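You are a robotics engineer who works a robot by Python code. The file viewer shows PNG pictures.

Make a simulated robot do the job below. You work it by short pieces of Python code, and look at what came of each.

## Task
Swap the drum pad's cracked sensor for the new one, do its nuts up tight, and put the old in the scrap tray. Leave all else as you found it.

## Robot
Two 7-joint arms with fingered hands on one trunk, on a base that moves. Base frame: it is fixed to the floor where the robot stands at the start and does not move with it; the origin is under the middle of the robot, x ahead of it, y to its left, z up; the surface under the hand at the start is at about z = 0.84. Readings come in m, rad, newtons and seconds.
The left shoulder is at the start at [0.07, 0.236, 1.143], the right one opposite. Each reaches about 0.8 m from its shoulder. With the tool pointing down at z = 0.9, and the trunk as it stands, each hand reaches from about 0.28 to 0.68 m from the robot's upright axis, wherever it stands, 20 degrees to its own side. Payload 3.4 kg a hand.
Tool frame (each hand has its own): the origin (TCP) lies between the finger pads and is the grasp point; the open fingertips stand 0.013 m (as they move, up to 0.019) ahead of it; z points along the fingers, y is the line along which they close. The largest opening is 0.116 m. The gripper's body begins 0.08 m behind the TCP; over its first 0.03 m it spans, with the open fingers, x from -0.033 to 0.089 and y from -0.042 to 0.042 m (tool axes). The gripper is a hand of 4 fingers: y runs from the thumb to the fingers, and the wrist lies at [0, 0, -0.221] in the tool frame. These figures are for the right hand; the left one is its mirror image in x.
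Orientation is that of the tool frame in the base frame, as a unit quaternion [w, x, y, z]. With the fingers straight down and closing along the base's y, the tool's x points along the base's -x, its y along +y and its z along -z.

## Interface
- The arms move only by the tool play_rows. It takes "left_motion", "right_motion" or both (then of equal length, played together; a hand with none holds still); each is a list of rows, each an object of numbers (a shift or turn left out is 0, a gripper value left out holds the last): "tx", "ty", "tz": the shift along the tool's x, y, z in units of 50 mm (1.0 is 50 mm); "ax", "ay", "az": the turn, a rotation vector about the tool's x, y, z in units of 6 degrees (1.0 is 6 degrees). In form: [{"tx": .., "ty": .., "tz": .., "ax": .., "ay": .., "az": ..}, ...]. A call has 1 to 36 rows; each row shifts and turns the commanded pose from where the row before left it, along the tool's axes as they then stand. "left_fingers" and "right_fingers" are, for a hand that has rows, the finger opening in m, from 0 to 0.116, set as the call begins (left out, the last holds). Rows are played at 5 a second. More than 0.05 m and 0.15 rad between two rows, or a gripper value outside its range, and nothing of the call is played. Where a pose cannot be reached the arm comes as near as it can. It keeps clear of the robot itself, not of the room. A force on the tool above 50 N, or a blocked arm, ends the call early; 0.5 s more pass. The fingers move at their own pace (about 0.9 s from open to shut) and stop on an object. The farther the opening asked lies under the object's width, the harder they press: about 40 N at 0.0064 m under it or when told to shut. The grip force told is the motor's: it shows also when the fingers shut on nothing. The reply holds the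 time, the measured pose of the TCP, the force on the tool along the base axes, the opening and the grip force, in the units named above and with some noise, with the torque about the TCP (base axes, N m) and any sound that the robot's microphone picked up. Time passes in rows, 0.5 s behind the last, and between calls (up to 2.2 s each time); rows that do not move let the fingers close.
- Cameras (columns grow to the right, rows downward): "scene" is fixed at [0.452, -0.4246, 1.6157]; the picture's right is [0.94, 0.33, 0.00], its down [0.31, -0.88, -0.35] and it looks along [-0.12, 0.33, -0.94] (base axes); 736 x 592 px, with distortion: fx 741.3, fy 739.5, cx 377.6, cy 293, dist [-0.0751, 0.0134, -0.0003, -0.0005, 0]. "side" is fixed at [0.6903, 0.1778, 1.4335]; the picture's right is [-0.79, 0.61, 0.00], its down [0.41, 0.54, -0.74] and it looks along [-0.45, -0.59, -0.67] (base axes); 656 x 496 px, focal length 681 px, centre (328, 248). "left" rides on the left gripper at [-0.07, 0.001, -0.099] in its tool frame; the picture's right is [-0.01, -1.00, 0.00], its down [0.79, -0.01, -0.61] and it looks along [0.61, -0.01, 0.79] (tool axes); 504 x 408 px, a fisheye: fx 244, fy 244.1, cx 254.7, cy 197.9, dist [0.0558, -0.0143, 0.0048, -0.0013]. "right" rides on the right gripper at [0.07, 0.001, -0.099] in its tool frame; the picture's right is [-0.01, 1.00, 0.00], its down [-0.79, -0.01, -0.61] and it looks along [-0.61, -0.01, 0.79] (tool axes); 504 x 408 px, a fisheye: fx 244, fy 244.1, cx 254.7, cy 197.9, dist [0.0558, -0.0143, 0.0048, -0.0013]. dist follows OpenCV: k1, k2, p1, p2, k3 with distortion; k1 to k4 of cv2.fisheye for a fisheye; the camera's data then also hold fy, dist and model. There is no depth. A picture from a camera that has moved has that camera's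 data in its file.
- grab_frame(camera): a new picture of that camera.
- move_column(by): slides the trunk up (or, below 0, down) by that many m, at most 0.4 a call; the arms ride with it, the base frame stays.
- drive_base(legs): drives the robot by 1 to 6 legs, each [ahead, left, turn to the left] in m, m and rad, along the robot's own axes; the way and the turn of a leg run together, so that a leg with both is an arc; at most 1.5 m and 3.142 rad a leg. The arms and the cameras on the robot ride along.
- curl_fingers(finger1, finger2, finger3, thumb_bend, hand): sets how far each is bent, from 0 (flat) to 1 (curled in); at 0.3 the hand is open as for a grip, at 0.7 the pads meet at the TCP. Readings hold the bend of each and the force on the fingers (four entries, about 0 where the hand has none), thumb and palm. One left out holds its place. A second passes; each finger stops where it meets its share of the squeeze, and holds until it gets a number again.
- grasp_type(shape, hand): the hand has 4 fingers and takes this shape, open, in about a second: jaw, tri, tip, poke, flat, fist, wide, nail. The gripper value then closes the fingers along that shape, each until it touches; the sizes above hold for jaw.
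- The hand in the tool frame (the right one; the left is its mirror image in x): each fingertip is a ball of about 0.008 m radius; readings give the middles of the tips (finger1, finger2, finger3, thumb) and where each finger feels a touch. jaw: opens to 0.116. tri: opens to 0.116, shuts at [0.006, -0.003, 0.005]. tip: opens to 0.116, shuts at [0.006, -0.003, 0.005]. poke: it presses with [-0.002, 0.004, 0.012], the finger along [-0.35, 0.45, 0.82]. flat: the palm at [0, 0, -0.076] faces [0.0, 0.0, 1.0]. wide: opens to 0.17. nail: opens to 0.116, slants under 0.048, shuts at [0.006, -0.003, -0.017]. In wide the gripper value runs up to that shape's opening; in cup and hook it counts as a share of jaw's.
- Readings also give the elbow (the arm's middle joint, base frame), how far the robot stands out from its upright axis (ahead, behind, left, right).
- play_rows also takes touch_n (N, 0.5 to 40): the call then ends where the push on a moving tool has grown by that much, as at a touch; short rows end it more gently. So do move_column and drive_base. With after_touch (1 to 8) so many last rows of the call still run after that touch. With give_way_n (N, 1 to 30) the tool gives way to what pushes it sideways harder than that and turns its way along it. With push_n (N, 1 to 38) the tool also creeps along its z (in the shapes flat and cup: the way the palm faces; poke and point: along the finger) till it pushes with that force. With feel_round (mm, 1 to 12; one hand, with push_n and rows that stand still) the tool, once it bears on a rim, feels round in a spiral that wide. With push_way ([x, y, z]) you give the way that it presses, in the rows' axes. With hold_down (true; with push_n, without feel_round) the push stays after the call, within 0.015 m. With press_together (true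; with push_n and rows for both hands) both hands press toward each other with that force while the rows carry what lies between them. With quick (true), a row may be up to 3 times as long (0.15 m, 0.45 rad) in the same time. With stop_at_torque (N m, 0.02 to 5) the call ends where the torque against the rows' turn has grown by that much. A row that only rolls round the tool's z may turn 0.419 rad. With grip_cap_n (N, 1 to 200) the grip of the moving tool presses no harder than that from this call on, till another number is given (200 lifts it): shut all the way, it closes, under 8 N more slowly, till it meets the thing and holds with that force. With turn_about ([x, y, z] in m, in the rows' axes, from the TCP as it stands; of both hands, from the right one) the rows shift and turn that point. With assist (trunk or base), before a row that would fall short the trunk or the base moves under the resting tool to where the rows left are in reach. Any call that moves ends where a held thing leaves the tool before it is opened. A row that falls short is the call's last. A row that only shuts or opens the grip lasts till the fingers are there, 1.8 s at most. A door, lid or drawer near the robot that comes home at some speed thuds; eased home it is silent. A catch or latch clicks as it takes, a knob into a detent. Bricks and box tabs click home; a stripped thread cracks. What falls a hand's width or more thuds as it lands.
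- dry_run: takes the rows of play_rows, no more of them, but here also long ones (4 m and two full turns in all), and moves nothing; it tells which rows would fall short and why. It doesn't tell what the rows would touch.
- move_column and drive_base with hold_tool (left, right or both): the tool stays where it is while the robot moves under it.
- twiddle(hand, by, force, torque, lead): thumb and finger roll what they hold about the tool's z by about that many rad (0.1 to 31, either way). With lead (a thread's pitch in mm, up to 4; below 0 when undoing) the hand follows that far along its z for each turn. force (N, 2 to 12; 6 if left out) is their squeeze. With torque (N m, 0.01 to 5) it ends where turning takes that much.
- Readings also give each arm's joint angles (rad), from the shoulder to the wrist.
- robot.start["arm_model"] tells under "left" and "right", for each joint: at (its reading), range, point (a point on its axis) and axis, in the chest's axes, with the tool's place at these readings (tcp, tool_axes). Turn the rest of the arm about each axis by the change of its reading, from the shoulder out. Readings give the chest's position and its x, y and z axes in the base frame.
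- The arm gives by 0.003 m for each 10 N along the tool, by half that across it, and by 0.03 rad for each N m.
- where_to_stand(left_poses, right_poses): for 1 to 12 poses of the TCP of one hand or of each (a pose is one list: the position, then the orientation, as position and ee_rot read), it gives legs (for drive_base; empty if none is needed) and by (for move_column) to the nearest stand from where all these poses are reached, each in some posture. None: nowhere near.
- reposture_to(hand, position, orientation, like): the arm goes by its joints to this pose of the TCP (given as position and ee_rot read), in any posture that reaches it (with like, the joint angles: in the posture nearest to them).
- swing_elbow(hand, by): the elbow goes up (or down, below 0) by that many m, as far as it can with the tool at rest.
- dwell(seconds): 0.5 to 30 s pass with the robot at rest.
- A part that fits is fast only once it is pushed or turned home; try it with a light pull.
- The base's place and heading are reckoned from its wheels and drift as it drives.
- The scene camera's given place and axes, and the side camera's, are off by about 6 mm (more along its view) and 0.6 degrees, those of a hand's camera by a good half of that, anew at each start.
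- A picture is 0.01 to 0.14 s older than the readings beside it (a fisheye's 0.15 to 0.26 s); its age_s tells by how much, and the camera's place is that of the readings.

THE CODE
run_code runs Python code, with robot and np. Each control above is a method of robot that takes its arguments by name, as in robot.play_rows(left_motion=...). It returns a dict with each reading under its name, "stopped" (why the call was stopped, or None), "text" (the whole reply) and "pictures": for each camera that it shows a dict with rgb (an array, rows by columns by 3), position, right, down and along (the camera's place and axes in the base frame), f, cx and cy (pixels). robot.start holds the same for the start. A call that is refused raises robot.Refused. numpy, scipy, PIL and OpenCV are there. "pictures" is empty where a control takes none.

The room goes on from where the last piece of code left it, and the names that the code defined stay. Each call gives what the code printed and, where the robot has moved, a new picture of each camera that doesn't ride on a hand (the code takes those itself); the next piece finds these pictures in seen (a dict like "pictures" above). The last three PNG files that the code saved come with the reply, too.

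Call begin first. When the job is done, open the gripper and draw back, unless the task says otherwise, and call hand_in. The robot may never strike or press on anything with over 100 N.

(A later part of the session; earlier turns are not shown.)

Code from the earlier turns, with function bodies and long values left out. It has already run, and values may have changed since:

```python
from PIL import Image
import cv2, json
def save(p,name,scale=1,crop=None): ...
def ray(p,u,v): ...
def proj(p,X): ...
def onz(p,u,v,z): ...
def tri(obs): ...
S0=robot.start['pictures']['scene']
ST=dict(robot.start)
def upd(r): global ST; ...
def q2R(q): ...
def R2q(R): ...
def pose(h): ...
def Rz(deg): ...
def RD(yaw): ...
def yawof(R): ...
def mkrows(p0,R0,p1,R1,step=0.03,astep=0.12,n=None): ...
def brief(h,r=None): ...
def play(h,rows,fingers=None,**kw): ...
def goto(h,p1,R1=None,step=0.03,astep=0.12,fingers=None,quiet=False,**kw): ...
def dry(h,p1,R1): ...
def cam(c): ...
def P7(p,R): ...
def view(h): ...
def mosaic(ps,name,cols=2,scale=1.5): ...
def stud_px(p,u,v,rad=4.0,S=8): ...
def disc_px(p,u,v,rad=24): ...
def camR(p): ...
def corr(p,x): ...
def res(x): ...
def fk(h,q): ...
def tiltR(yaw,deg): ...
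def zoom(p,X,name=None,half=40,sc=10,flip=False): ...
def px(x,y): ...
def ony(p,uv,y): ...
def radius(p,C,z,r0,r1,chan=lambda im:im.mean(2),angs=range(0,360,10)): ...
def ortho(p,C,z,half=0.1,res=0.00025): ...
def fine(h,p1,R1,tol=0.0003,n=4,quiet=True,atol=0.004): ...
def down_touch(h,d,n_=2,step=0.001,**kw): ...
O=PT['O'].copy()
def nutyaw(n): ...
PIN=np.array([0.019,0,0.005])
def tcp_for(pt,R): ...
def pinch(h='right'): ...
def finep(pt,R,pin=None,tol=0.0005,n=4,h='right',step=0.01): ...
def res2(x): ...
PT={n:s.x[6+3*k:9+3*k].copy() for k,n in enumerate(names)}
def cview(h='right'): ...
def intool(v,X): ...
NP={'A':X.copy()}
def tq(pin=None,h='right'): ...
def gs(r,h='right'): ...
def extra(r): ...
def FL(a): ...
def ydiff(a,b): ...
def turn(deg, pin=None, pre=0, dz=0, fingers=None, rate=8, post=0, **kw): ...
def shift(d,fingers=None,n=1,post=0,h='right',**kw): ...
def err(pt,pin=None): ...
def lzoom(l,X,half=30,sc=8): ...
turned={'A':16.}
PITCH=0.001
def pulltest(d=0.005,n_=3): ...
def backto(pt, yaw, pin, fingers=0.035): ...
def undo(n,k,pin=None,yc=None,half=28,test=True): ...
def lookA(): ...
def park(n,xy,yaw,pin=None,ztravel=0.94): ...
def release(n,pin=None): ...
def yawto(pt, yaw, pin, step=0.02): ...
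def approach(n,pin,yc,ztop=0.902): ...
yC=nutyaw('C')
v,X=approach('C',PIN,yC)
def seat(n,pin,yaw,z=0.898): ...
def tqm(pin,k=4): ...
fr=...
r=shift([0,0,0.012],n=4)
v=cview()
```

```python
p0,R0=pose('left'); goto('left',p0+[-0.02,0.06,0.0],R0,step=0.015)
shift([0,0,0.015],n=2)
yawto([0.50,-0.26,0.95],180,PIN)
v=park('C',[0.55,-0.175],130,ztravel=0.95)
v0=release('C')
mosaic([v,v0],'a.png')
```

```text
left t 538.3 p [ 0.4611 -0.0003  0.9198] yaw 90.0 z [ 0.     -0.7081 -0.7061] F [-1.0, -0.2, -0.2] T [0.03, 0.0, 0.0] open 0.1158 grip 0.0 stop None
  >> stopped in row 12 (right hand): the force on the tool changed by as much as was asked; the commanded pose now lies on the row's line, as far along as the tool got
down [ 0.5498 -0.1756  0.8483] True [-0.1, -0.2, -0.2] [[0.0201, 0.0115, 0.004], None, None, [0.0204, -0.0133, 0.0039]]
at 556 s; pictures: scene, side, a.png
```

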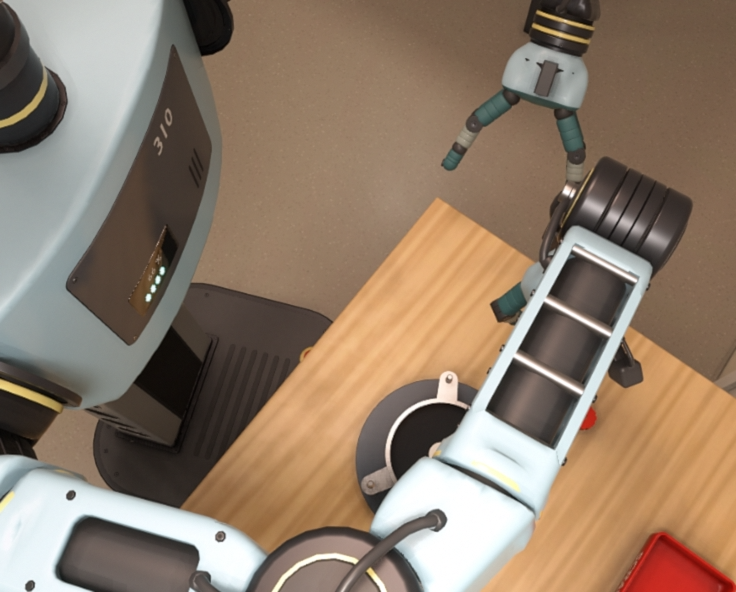

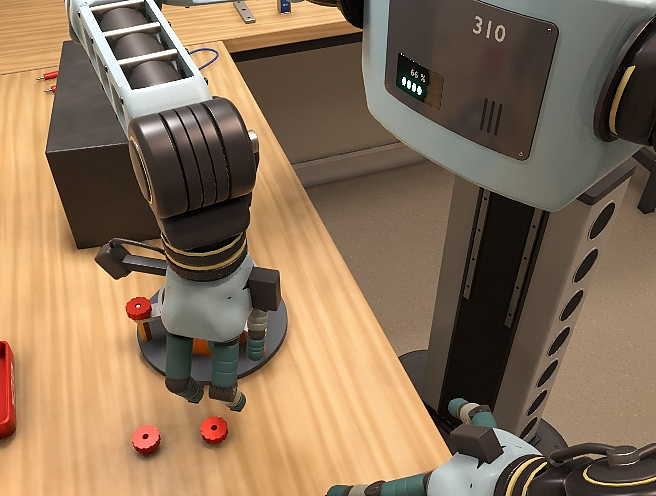

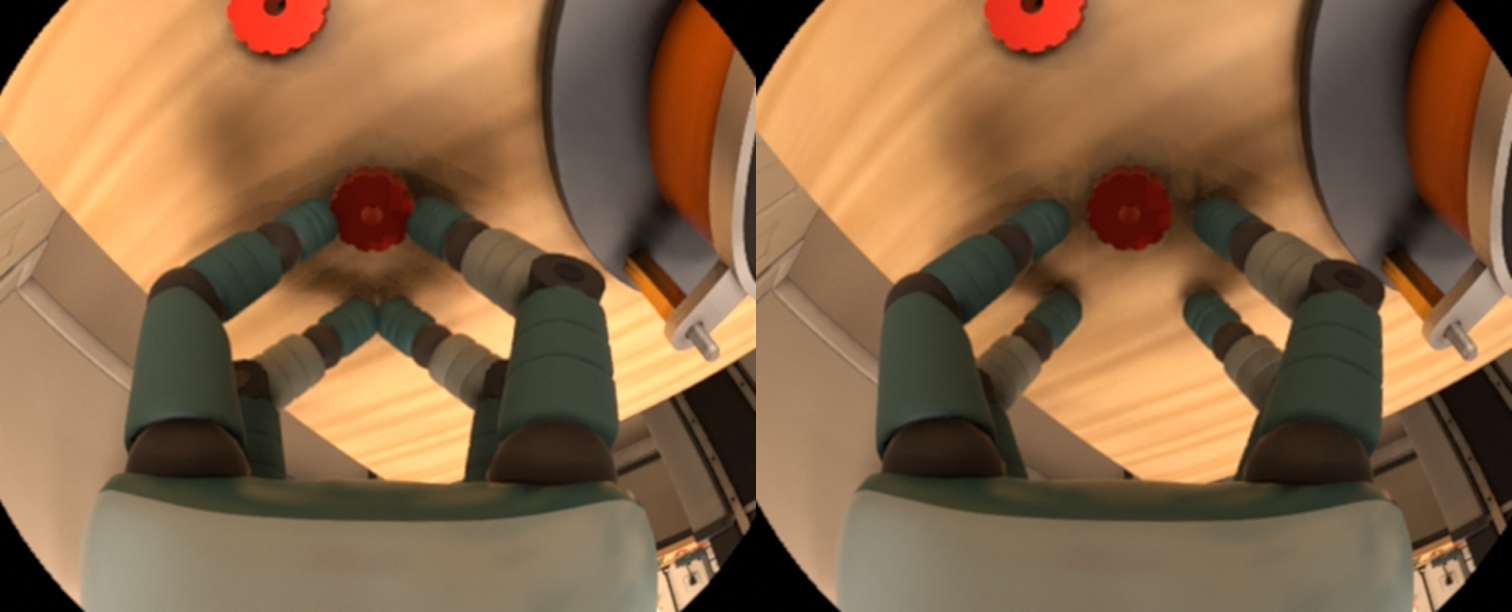

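```python
PIN2=np.array([-0.019,0,0.005]); yB=nutyaw('B')-180
v,X=approach('B',PIN2,yB)
NP['B']=X.copy(); turned['B']=0.
print(seat('B',PIN2,yB-24))
v1=cview(); X=onz(v1,*stud_px(v1,*proj(v1,X)),0.902); print(X,intool(v1,X))
r=play('right',[{}]*6,fingers=0.016,grip_cap_n=10); brief('right'); gs(r)
v2=cview()
mosaic([v1,v2],'a.png')
```

```text
stud [ 0.5497 -0.3224  0.902 ] [-2.7441  2.1661  0.0145] [1.742, 0.663, -1.763, 1.765, -1.457, 1.456, -0.089] [0.422, -0.5992, 1.1742]
[ 0.1268  0.4622 -0.5355]
[ 0.5516 -0.3236  0.902 ] [-0.0165 -0.      0.0005]
right t 568.7 p [ 0.5647 -0.334   0.9038] yaw 137.9 z [ 0.0019 -0.0007 -1.    ] F [0.2, 1.7, 0.9] T [0.03, 0.04, -0.07] open 0.016 grip 0.0 stop None
  tips [[0.0196, 0.016, 0.0052], [-0.0182, 0.0186, 0.0047], [-0.019, -0.0191, 0.0061], [0.0188, -0.0166, 0.0052]] touch [None, [-0.0177, 0.0132, 0.005], [-0.0174, -0.0131, 0.007], None] ff [0.1, 4.7, 6.6, 0.1, 0.1, 0.0]
at 569 s; pictures: scene, side, a.png
```

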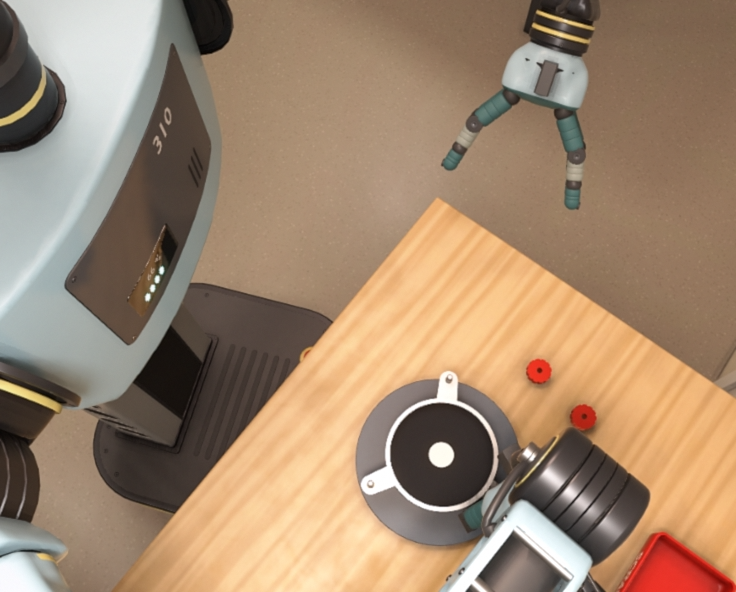

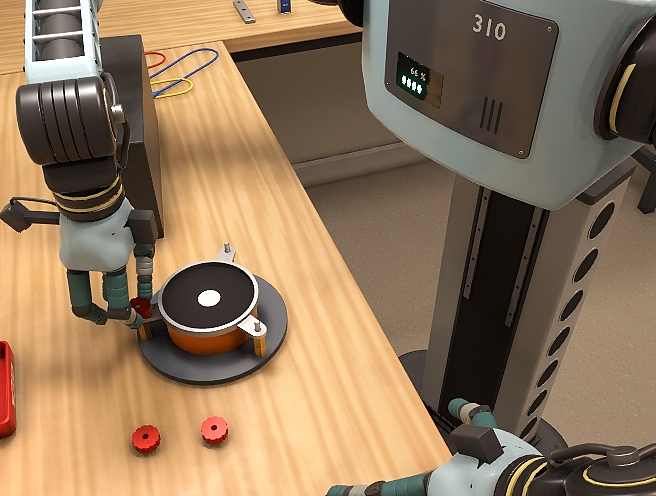

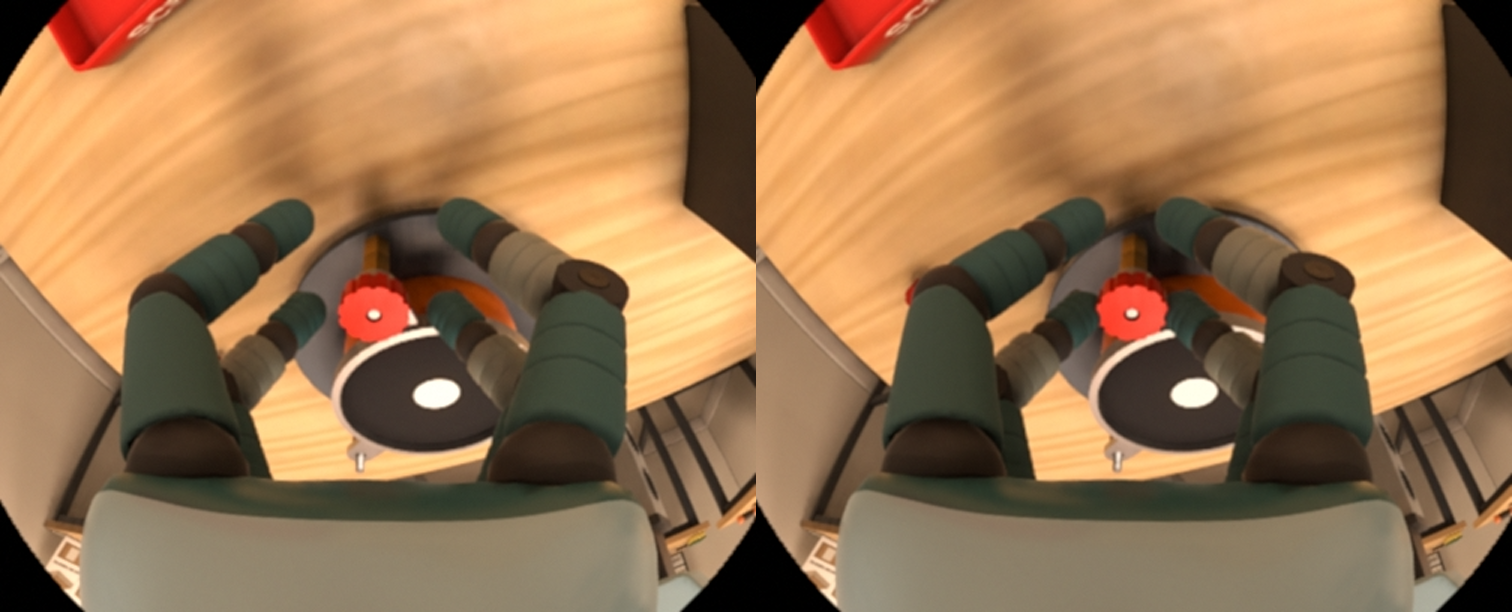

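```python
NP['B']=np.array([0.5520,-0.3240,0.902])
play('right',[{}]*3,fingers=0.035)
print(finep(np.r_[NP['B'][:2],0.898],RD(yB-24),PIN2,tol=0.0008,n=3))
for o in [0.014,0.008,0.0]:
    r=play('right',[{}]*4,fingers=o,grip_cap_n=10); brief('right'); gs(r)
v1=cview()
r=turn(10,PIN2); print(tqm(PIN2)); gs(r)
v2=cview()
Image.fromarray(np.hstack([ortho(v1,NP['B'],0.903,0.03,0.0001),ortho(v2,NP['B'],0.903,0.03,0.0001)])).save('a.png')
```

```text
[-0.8994  0.836  -0.9   ]
right t 574.3 p [ 0.5657 -0.3358  0.9025] yaw 137.8 z [ 0. -0. -1.] F [2.4, 0.7, 1.4] T [0.05, 0.01, -0.03] open 0.0141 grip 0.1 stop None
  tips [[0.0196, 0.0144, 0.0056], [-0.0188, 0.018, 0.0058], [-0.0193, -0.0206, 0.0057], [0.0194, -0.0151, 0.0053]] touch [None, [-0.018, 0.0116, 0.0059], [-0.0201, -0.0139, 0.0064], None] ff [0.1, 3.9, 5.6, 0.0, 0.0, 0.0]
right t 580.0 p [ 0.5664 -0.3376  0.9043] yaw 137.8 z [ 0. -0. -1.] F [1.6, -0.5, 0.1] T [0.0, -0.01, -0.02] open 0.0126 grip 9.9 stop None
  tips [[0.0186, 0.0041, 0.0011], [-0.0194, 0.0166, 0.0054], [-0.0192, -0.0194, 0.0062], [0.0194, -0.0073, 0.0012]] touch [None, [-0.0198, 0.0122, 0.0046], [-0.02, -0.014, 0.0063], None] ff [0.1, 11.3, 12.2, 0.1, 0.0, 0.0]
right t 585.8 p [ 0.5664 -0.3376  0.9044] yaw 137.8 z [ 0. -0. -1.] F [2.8, -0.3, 0.4] T [0.02, -0.03, 0.01] open 0.0124 grip 10.0 stop None
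  tips [[0.0186, 0.0041, 0.0011], [-0.0194, 0.0166, 0.0054], [-0.0192, -0.0194, 0.0062], [0.0194, -0.0073, 0.0012]] touch [None, [-0.0203, 0.0125, 0.0041], [-0.0205, -0.0144, 0.0061], None] ff [0.1, 11.0, 12.0, 0.0, 0.1, 0.0]
-0.04747601004419084
  tips [[0.0186, 0.0041, 0.0011], [-0.0194, 0.0166, 0.0054], [-0.0192, -0.0194, 0.0062], [0.0194, -0.0073, 0.0012]] touch [None, [-0.0183, 0.0111, 0.0047], [-0.018, -0.0135, 0.0065], None] ff [0.1, 10.6, 11.0, 0.1, 0.0, 0.0]
at 590 s; pictures: scene, side, a.png
```

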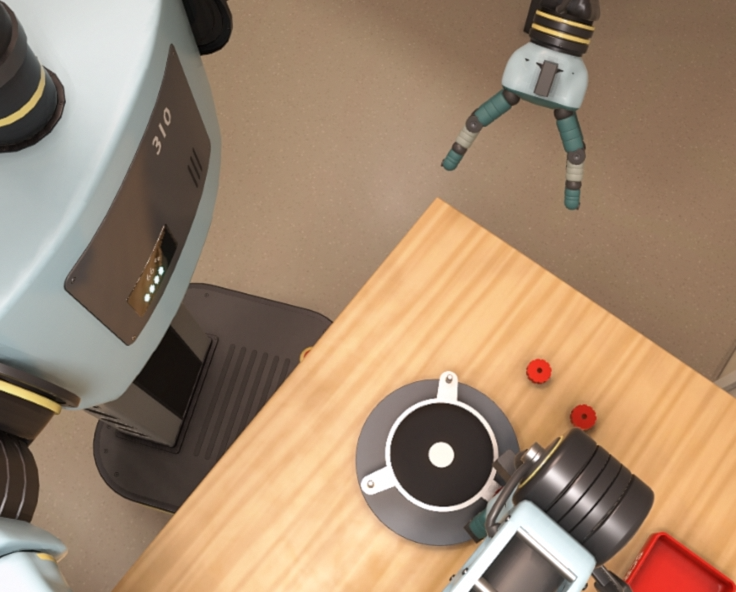

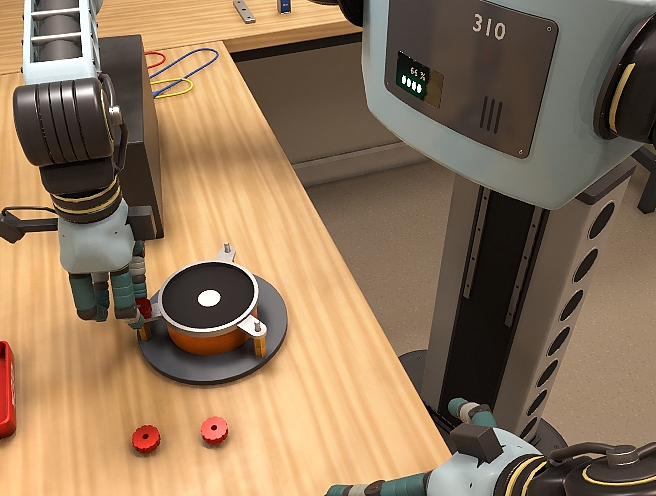

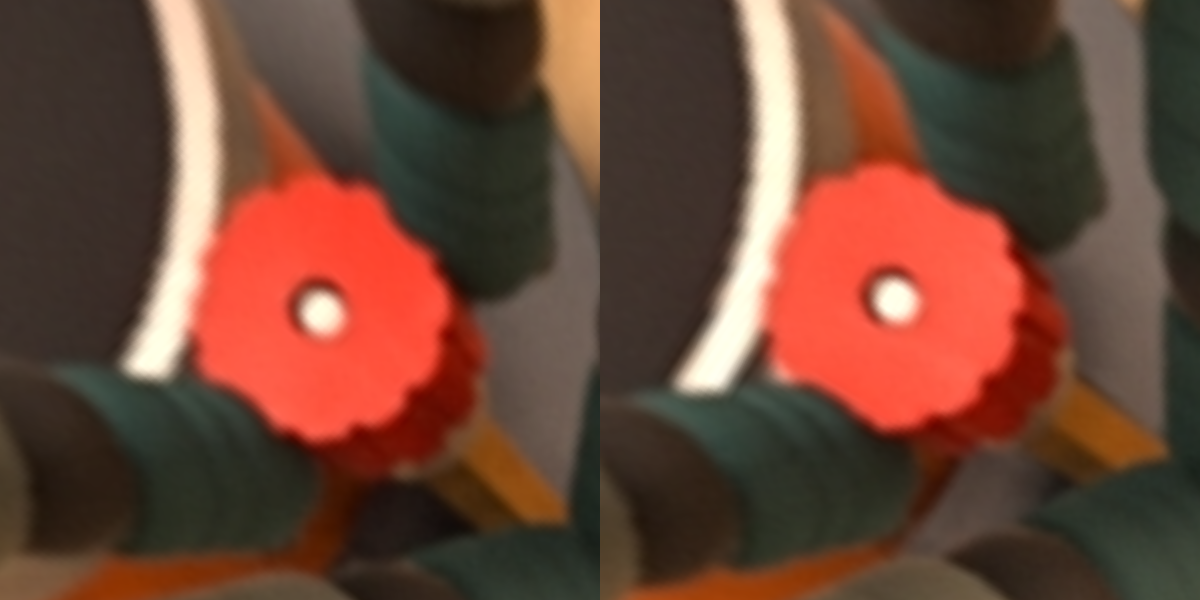

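```python
turned['B']=10.
def ffs(pin):
    f=ST['right_finger forces']; return (f[0],f[4]) if pin[0]>0 else (f[1],f[2])
def undo(n,k,pin=None,yc=None,half=28,test=True,close=0.016):
    pin=PIN if pin is None else pin; yc=nutyaw(n) if yc is None else yc
    for i in range(k):
        tgt=np.r_[NP[n][:2],0.898+PITCH*turned[n]/360]
        backto(tgt,yc-half,pin); e=err(tgt,pin)
        if np.linalg.norm(e)>1.8: e=finep(tgt,RD(yc-half),pin,tol=0.0012,n=2)
        r=turn(2*half,pin,pre=3,fingers=close,grip_cap_n=10); turned[n]+=2*half
        t=tq(pin); f=ffs(pin); F=ST['right_force']; tc=[x for x in (r.get('right_touch') or []) if x]
        if r['stopped'] or min(f)<1: print('odd',r['stopped'],f,tc); return None
        free,dz,fz,r=pulltest() if test else (False,0,0,None)
        print(turned[n],'e',e.round(1),'tq %.2f'%t,F,f,[x[0] for x in tc],'pull',free,'%.1f %.1f'%(dz,fz))
        if free: return True
    return False
turn(42,PIN2); turned['B']+=42
fr=undo('B',15,PIN2,yB,test=False,close=0.015)
if fr is False: fr=undo('B',3,PIN2,yB,close=0.015)
print(fr,ST['time_s'],turned)
v=cview(); save(v,'b.png',4,(152,120,352,280))
```

```text
108.0 e [-1.4  0.5  0.2] tq 0.01 [4.4, 2.7, 0.3] (7.5, 9.6) [-0.0174, -0.0189] pull False 0.0 0.0
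164.0 e [-0.8 -0.9  0.2] tq -0.03 [4.2, 4.4, 0.5] (5.0, 9.2) [-0.0179, -0.0187] pull False 0.0 0.0
220.0 e [-0.5  0.8  0.5] tq -0.02 [1.7, 1.7, -1.6] (8.1, 9.3) [-0.0193, -0.0203] pull False 0.0 0.0
276.0 e [ 0.3 -0.7  1.4] tq -0.04 [1.3, 0.7, -0.5] (7.9, 8.3) [-0.019, -0.0188] pull False 0.0 0.0
332.0 e [-0.  -0.4 -1.6] tq -0.01 [3.8, 2.2, -1.7] (7.8, 8.6) [-0.019, -0.019] pull False 0.0 0.0
388.0 e [ 0.7 -0.4  0.9] tq -0.02 [2.7, 3.8, 1.4] (6.1, 9.4) [-0.0173, -0.019] pull False 0.0 0.0
444.0 e [ 0.3 -0.4  0.8] tq -0.03 [3.0, 1.7, 0.4] (8.1, 9.8) [-0.018, -0.0182] pull False 0.0 0.0
500.0 e [ 1.4 -0.5  0.1] tq -0.06 [3.6, 1.1, -1.0] (9.2, 10.0) [-0.02, -0.0203] pull False 0.0 0.0
556.0 e [-0.9  0.   0.4] tq -0.05 [2.1, 1.5, -0.9] (8.0, 8.7) [-0.0187, -0.018] pull False 0.0 0.0
612.0 e [-1.  -0.1 -1. ] tq 0.01 [3.9, 3.3, -0.2] (6.6, 9.0) [-0.0182, -0.0187] pull False 0.0 0.0
668.0 e [-0.2 -0.1 -0.3] tq -0.02 [4.6, 5.4, -0.2] (6.1, 11.2) [-0.0177, -0.0186] pull False 0.0 0.0
724.0 e [-0.8 -0.2 -1.7] tq -0.03 [4.6, -0.2, -1.0] (8.3, 8.3) [-0.0183, -0.019] pull False 0.0 0.0
780.0 e [-1.3 -0.6 -0.4] tq -0.03 [2.4, -0.2, -1.1] (8.8, 8.9) [-0.0178, -0.0188] pull False 0.0 0.0
836.0 e [-1.  -0.9  0.4] tq 0.01 [1.5, 2.3, -0.7] (6.2, 8.4) [-0.0186, -0.0177] pull False 0.0 0.0
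892.0 e [-1.  -0.3 -0.2] tq 0.01 [2.6, 0.5, -0.7] (8.2, 8.3) [-0.0179, -0.0189] pull False 0.0 0.0
948.0 e [-0.1  2.5  1.4] tq -0.08 [-0.3, -1.5, 0.4] (9.2, 8.6) [-0.0179, -0.0184] pull False 0.3 -1.6
1004.0 e [ 0.7 -0.9  0.3] tq -0.05 [3.7, 1.4, -2.1] (7.2, 9.0) [-0.0203, -0.0204] pull False 0.8 -2.9
1060.0 e [-2.   0.1 -2.4] tq -0.06 [-1.3, -1.6, -1.4] (9.1, 8.0) [-0.0198, -0.0181] pull False 0.5 -2.8
False 729.8 {'A': 1168.0, 'C': 1170.0, 'B': 1060.0}
at 730 s; pictures: scene, side, b.png
```

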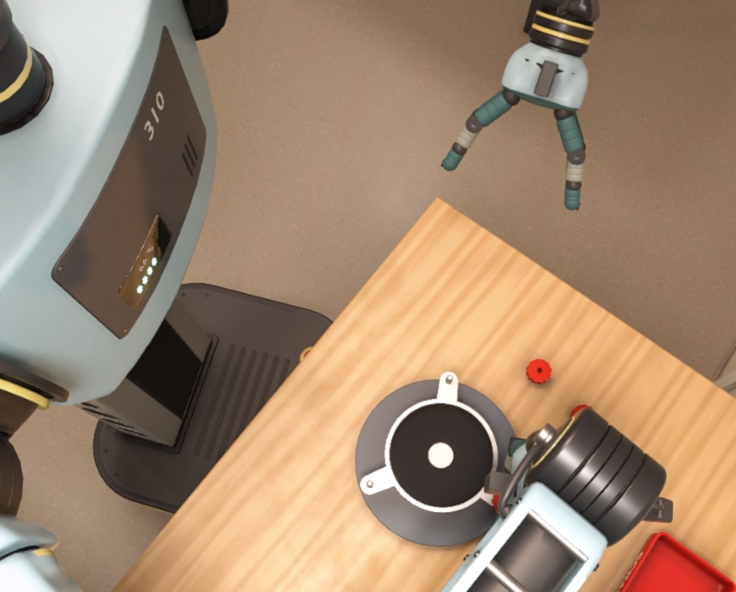

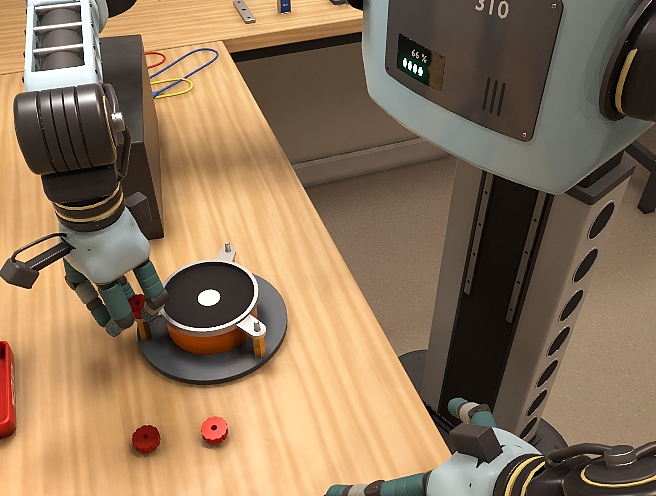

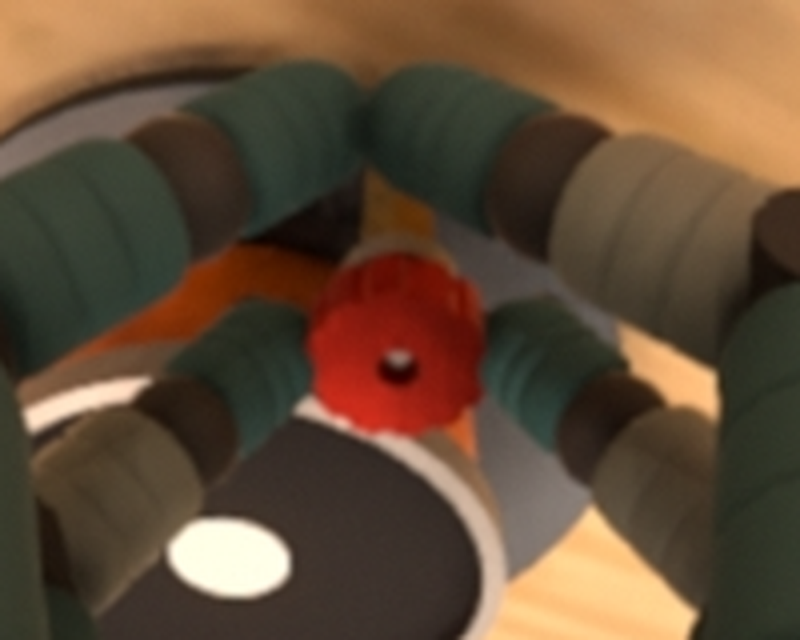

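```python
print(ST['chest position'],ST['right_joint angles'],ST['right_elbow'])
def plate_fit(S,angs):
    f=S['rgb'].astype(np.float32); f=(f[...,0]-f[...,2]); pts=[]
    for a in angs:
        rs=np.arange(76,89,0.1); x=438.7+rs*np.cos(np.radians(a)); y=462+rs*np.sin(np.radians(a))
        pr=cv2.remap(f,x[None].astype(np.float32),y[None].astype(np.float32),cv2.INTER_LINEAR)[0]
        lo,hi=pr[:15].mean(),pr[-15:].mean(); k=np.argmax(pr>(lo+hi)/2); pts.append(rs[k])
    return np.array(pts)
angs=[100,120,140,190,210,230,250,300,320]
S=cam('scene'); print(plate_fit(S0,angs).round(1)); print(plate_fit(S,angs).round(1))
fr=undo('B',4,PIN2,yB,close=0.015)
print(fr,ST['time_s'],turned)
v=cview(); save(v,'b.png',4,(152,120,352,280))
```

```text
[0.093, -0.2428, 1.1605] [1.518, 0.635, -1.607, 1.737, -1.625, 1.517, -0.557] [0.428, -0.5901, 1.1497]
[83.6 83.1 82.8 84.  84.4 84.6 84.1 82.1 81.6]
[84.2 83.9 83.6 84.4 84.7 84.6 83.9 81.4 80.9]
1116.0 e [-0.7  1.   0.6] tq -0.03 [-0.6, -0.8, -0.6] (9.7, 8.5) [-0.0194, -0.0194] pull False 0.4 -1.2
1172.0 e [ 0.5 -1.4  1. ] tq -0.02 [0.3, -0.7, 0.1] (8.9, 8.8) [-0.018, -0.0191] pull True 4.0 0.1
True 747.4 {'A': 1168.0, 'C': 1170.0, 'B': 1172.0}
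at 748 s; pictures: scene, side, b.png
```

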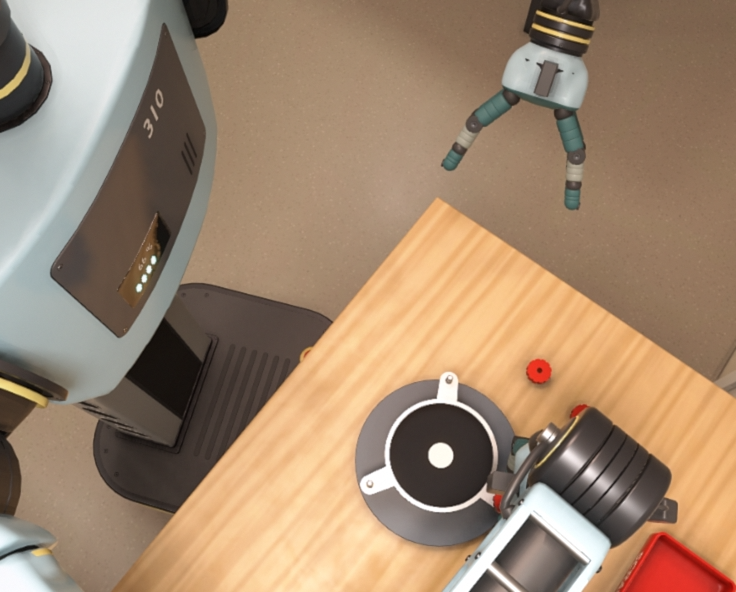

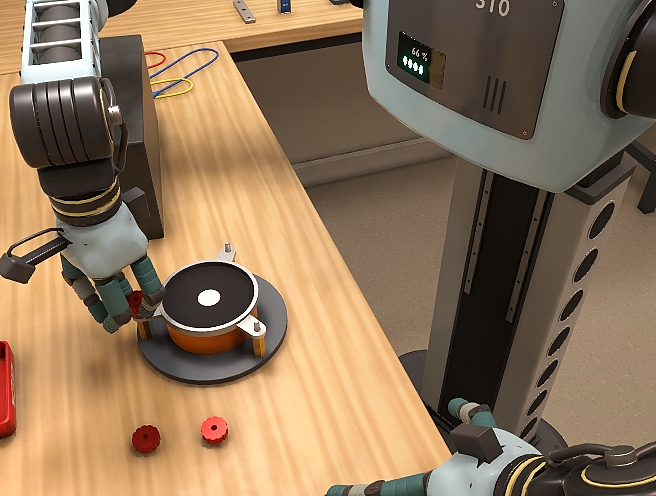

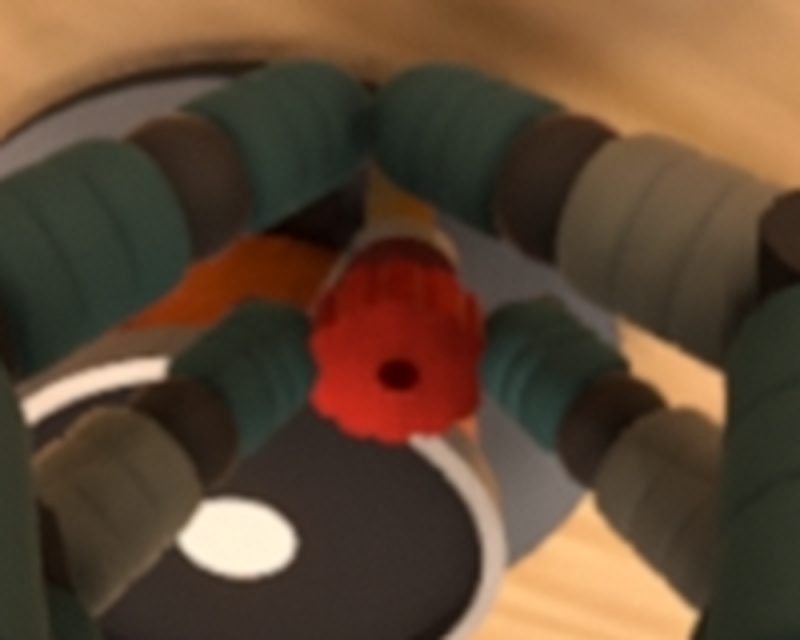

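```python
r=shift([0,0,0.012],n=12,touch_n=4); brief('right'); gs(r)
r=shift([0,0,0.012],n=4); brief('right'); gs(r)
v=cview()
if min(ffs(PIN2))>3:
    v=park('B',[0.63,-0.285],160,PIN2,ztravel=0.94)
save(v,'b.png',4,(152,120,352,280))
```

```text
right t 750.8 p [ 0.5714 -0.321   0.9232] yaw -170.1 z [-0.0018 -0.0022 -1.    ] F [0.3, -1.1, -0.4] T [0.01, -0.03, -0.01] open 0.0191 grip 10.2 stop None
  tips [[0.0183, 0.0055, -0.0008], [-0.0189, 0.0178, 0.0037], [-0.0186, -0.0174, 0.004], [0.0181, -0.01, 0.0011]] touch [None, [-0.0185, 0.0129, 0.004], [-0.0192, -0.0121, 0.0038], None] ff [0.0, 8.8, 8.8, 0.0, 0.0, 0.0]
right t 751.9 p [ 0.5708 -0.321   0.9367] yaw -170.2 z [-0.0018 -0.0022 -1.    ] F [-0.6, -0.2, 0.1] T [0.01, -0.02, 0.02] open 0.0191 grip 10.3 stop None
  tips [[0.0183, 0.0055, -0.0008], [-0.0189, 0.0178, 0.0037], [-0.0186, -0.0174, 0.004], [0.0181, -0.01, 0.0011]] touch [None, [-0.0174, 0.013, 0.004], [-0.0197, -0.0124, 0.0036], None] ff [0.1, 8.8, 8.9, 0.0, 0.1, 0.1]
  >> stopped in row 12 (right hand): the force on the tool changed by as much as was asked; the commanded pose now lies on the row's line, as far along as the tool got
down [ 0.6308 -0.2834  0.8489] True [-0.8, -0.5, -0.4] [None, [-0.018, 0.013, 0.0046], [-0.0195, -0.0118, 0.0035], None]
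at 762 s; pictures: scene, side, b.png
```

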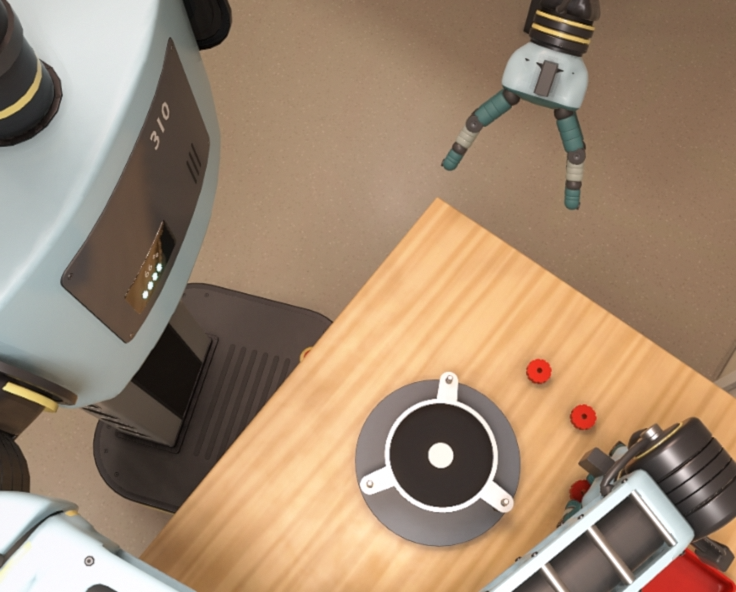

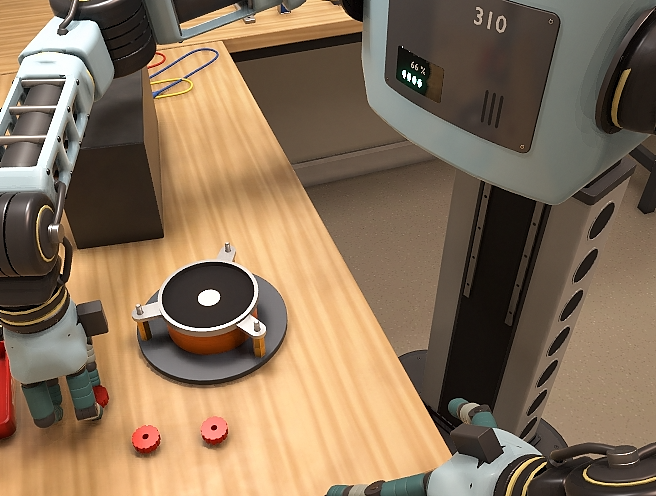

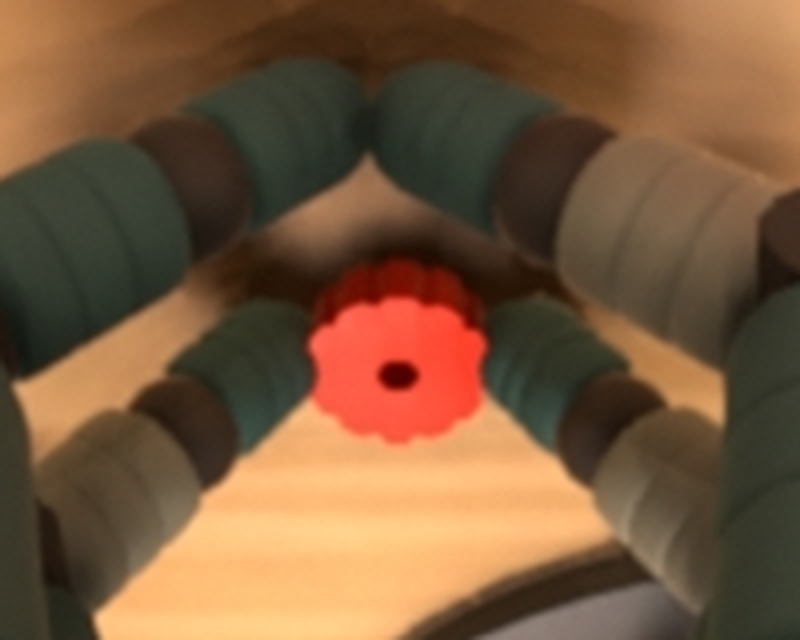

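```python
v0=release('B',PIN2)
yawto([0.50,-0.31,0.95],162,np.zeros(3))
va=cview(); 
Image.fromarray(ortho(va,PT['O'],0.890,0.1,0.0002)).save('a.png')
S1=cam('scene'); D1=cam('side'); save(D1,'b.png',5,(110,220,310,400))
```

```text
at 769 s; pictures: scene, side, a.png, b.png
```

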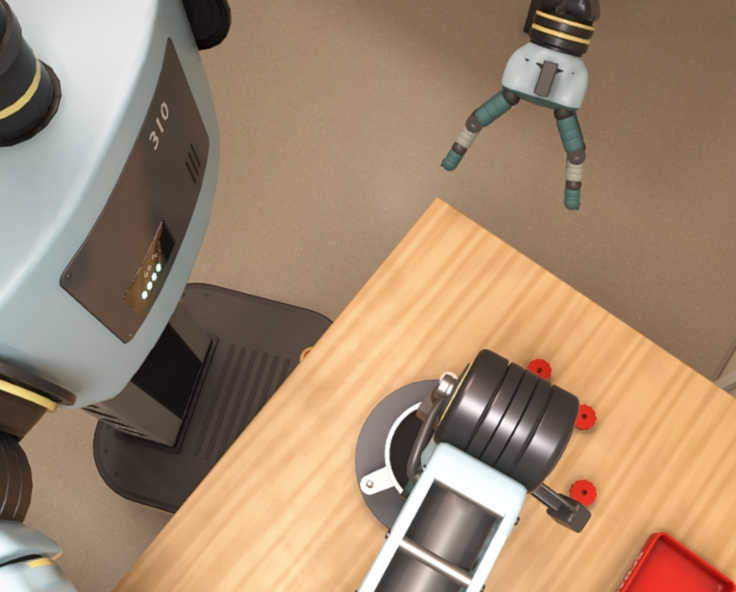

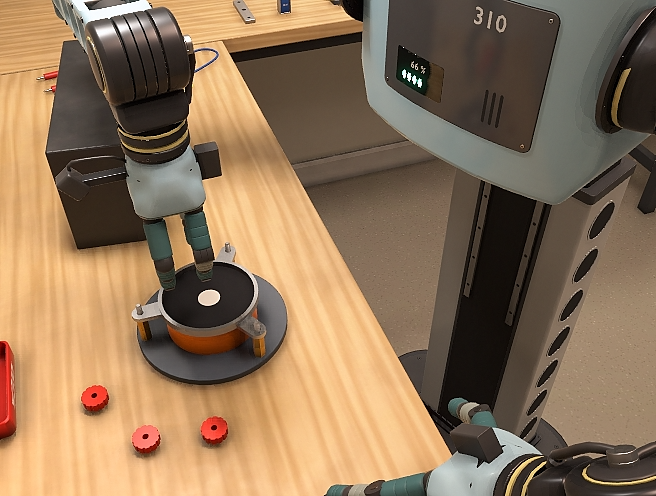

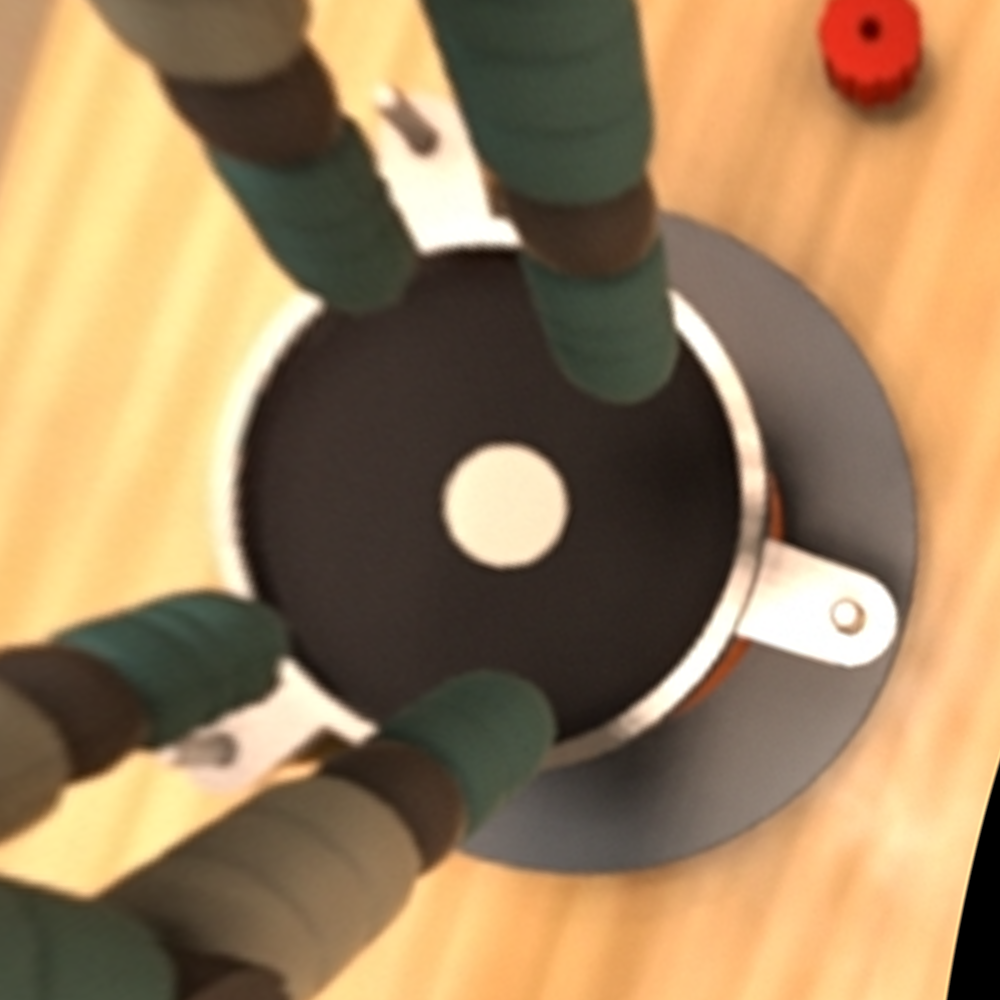

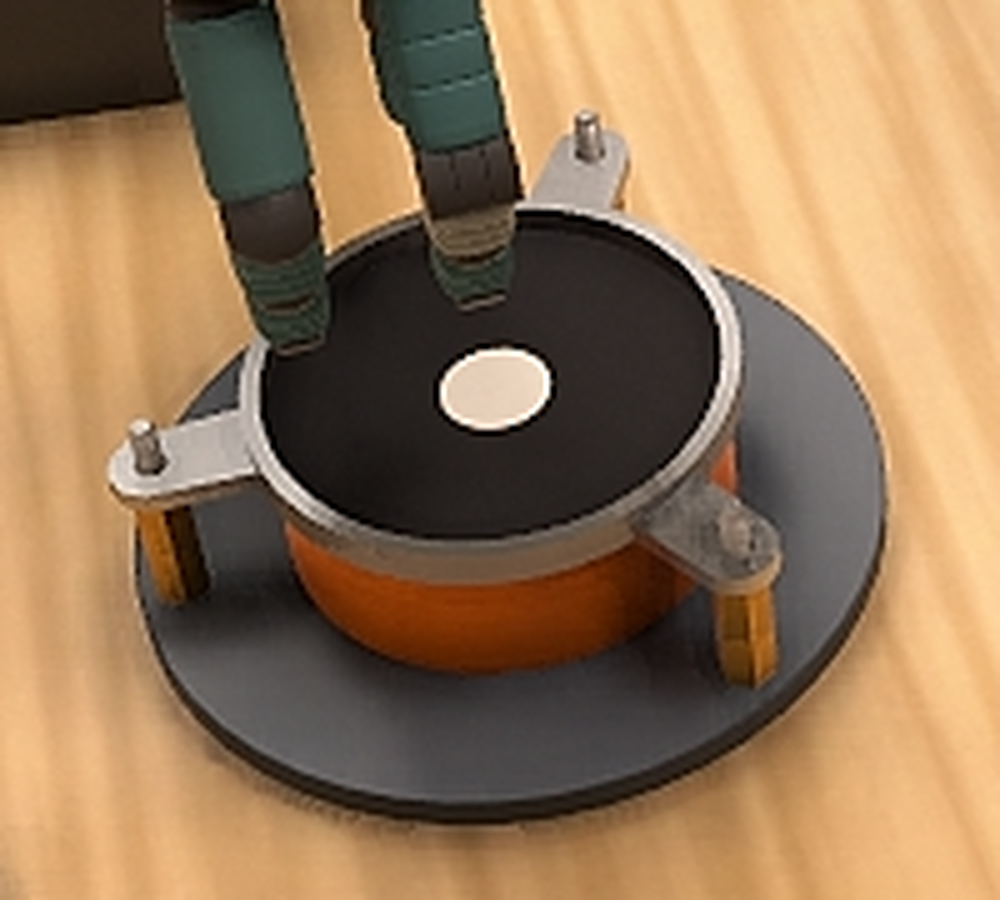

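```python
goto('right',[0.55,-0.36,1.02],RD(150))
goto('right',[0.66,-0.47,1.0],RD(135))
p0,R0=pose('left'); goto('left',[0.46,-0.02,1.0],tiltR(90,10))
goto('left',[0.47,-0.15,0.99],RD(42))
lviews=[]
for yaw,dz in [(42,0.96),(120,0.95),(42,0.94),(-48,0.95),(-120,0.95),(-20,0.97)]:
    R=RD(yaw); goto('left',np.r_[O[:2],dz]+0.009*R[:,0],R,astep=0.13,step=0.02); lviews.append(view('left'))
    if ST['stopped']: break
mosaic(lviews,'a.png',3,1.2); print(ST['left_joint angles'],ST['left_elbow'])
```

```text
right t 770.6 p [ 0.5483 -0.3616  1.0202] yaw 150.2 z [-0.0005 -0.0019 -1.    ] F [-0.2, 0.7, 0.4] T [-0.03, 0.0, -0.01] open 0.0386 grip 0.1 stop None
right t 773.1 p [ 0.6632 -0.4702  1.0009] yaw 134.7 z [ 0.0055 -0.0023 -1.    ] F [0.3, 0.0, -0.2] T [0.0, 0.01, 0.02] open 0.0386 grip 0.0 stop None
left t 774.8 p [ 0.4596 -0.0205  1.0003] yaw 90.1 z [ 0.0029 -0.1691 -0.9856] F [-0.7, 0.1, -0.3] T [0.01, 0.03, 0.01] open 0.1158 grip 0.1 stop None
left t 777.0 p [ 0.4691 -0.1497  0.9896] yaw 41.7 z [-0.0037 -0.0014 -1.    ] F [0.9, -0.1, 0.9] T [-0.03, -0.03, 0.02] open 0.1158 grip 0.1 stop None
left t 779.8 p [ 0.476  -0.3083  0.9607] yaw 41.8 z [-0.0012 -0.0026 -1.    ] F [0.4, -0.3, 0.0] T [-0.01, 0.01, -0.03] open 0.1158 grip 0.1 stop None
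left t 783.0 p [ 0.4866 -0.3092  0.9492] yaw 120.4 z [-0.0005  0.0072 -1.    ] F [0.1, 0.8, 0.0] T [0.01, -0.02, -0.01] open 0.1158 grip 0.1 stop None
left t 786.2 p [ 0.4751 -0.3063  0.9409] yaw 41.9 z [ 0.  0. -1.] F [0.0, 0.4, -0.3] T [-0.01, -0.01, -0.01] open 0.1158 grip 0.1 stop None
left t 789.8 p [ 0.4762 -0.2963  0.9498] yaw -48.2 z [-0.0008 -0.0018 -1.    ] F [-0.2, 1.1, -0.3] T [0.01, 0.04, 0.01] open 0.1158 grip 0.0 stop None
left t 792.9 p [ 0.4852 -0.294   0.9487] yaw -120.1 z [ 0.0045  0.0003 -1.    ] F [0.0, 0.3, -1.1] T [0.0, 0.01, 0.02] open 0.1158 grip 0.1 stop None
left t 796.7 p [ 0.4733 -0.2987  0.9705] yaw -19.9 z [-0.0016  0.0023 -1.    ] F [0.2, 0.6, 0.2] T [-0.02, 0.02, 0.02] open 0.1158 grip 0.1 stop None
[1.635, 0.026, -1.47, 1.587, -1.506, 1.674, -0.438] [0.4142, -0.0016, 1.1617]
at 797 s; pictures: scene, side, a.png
```

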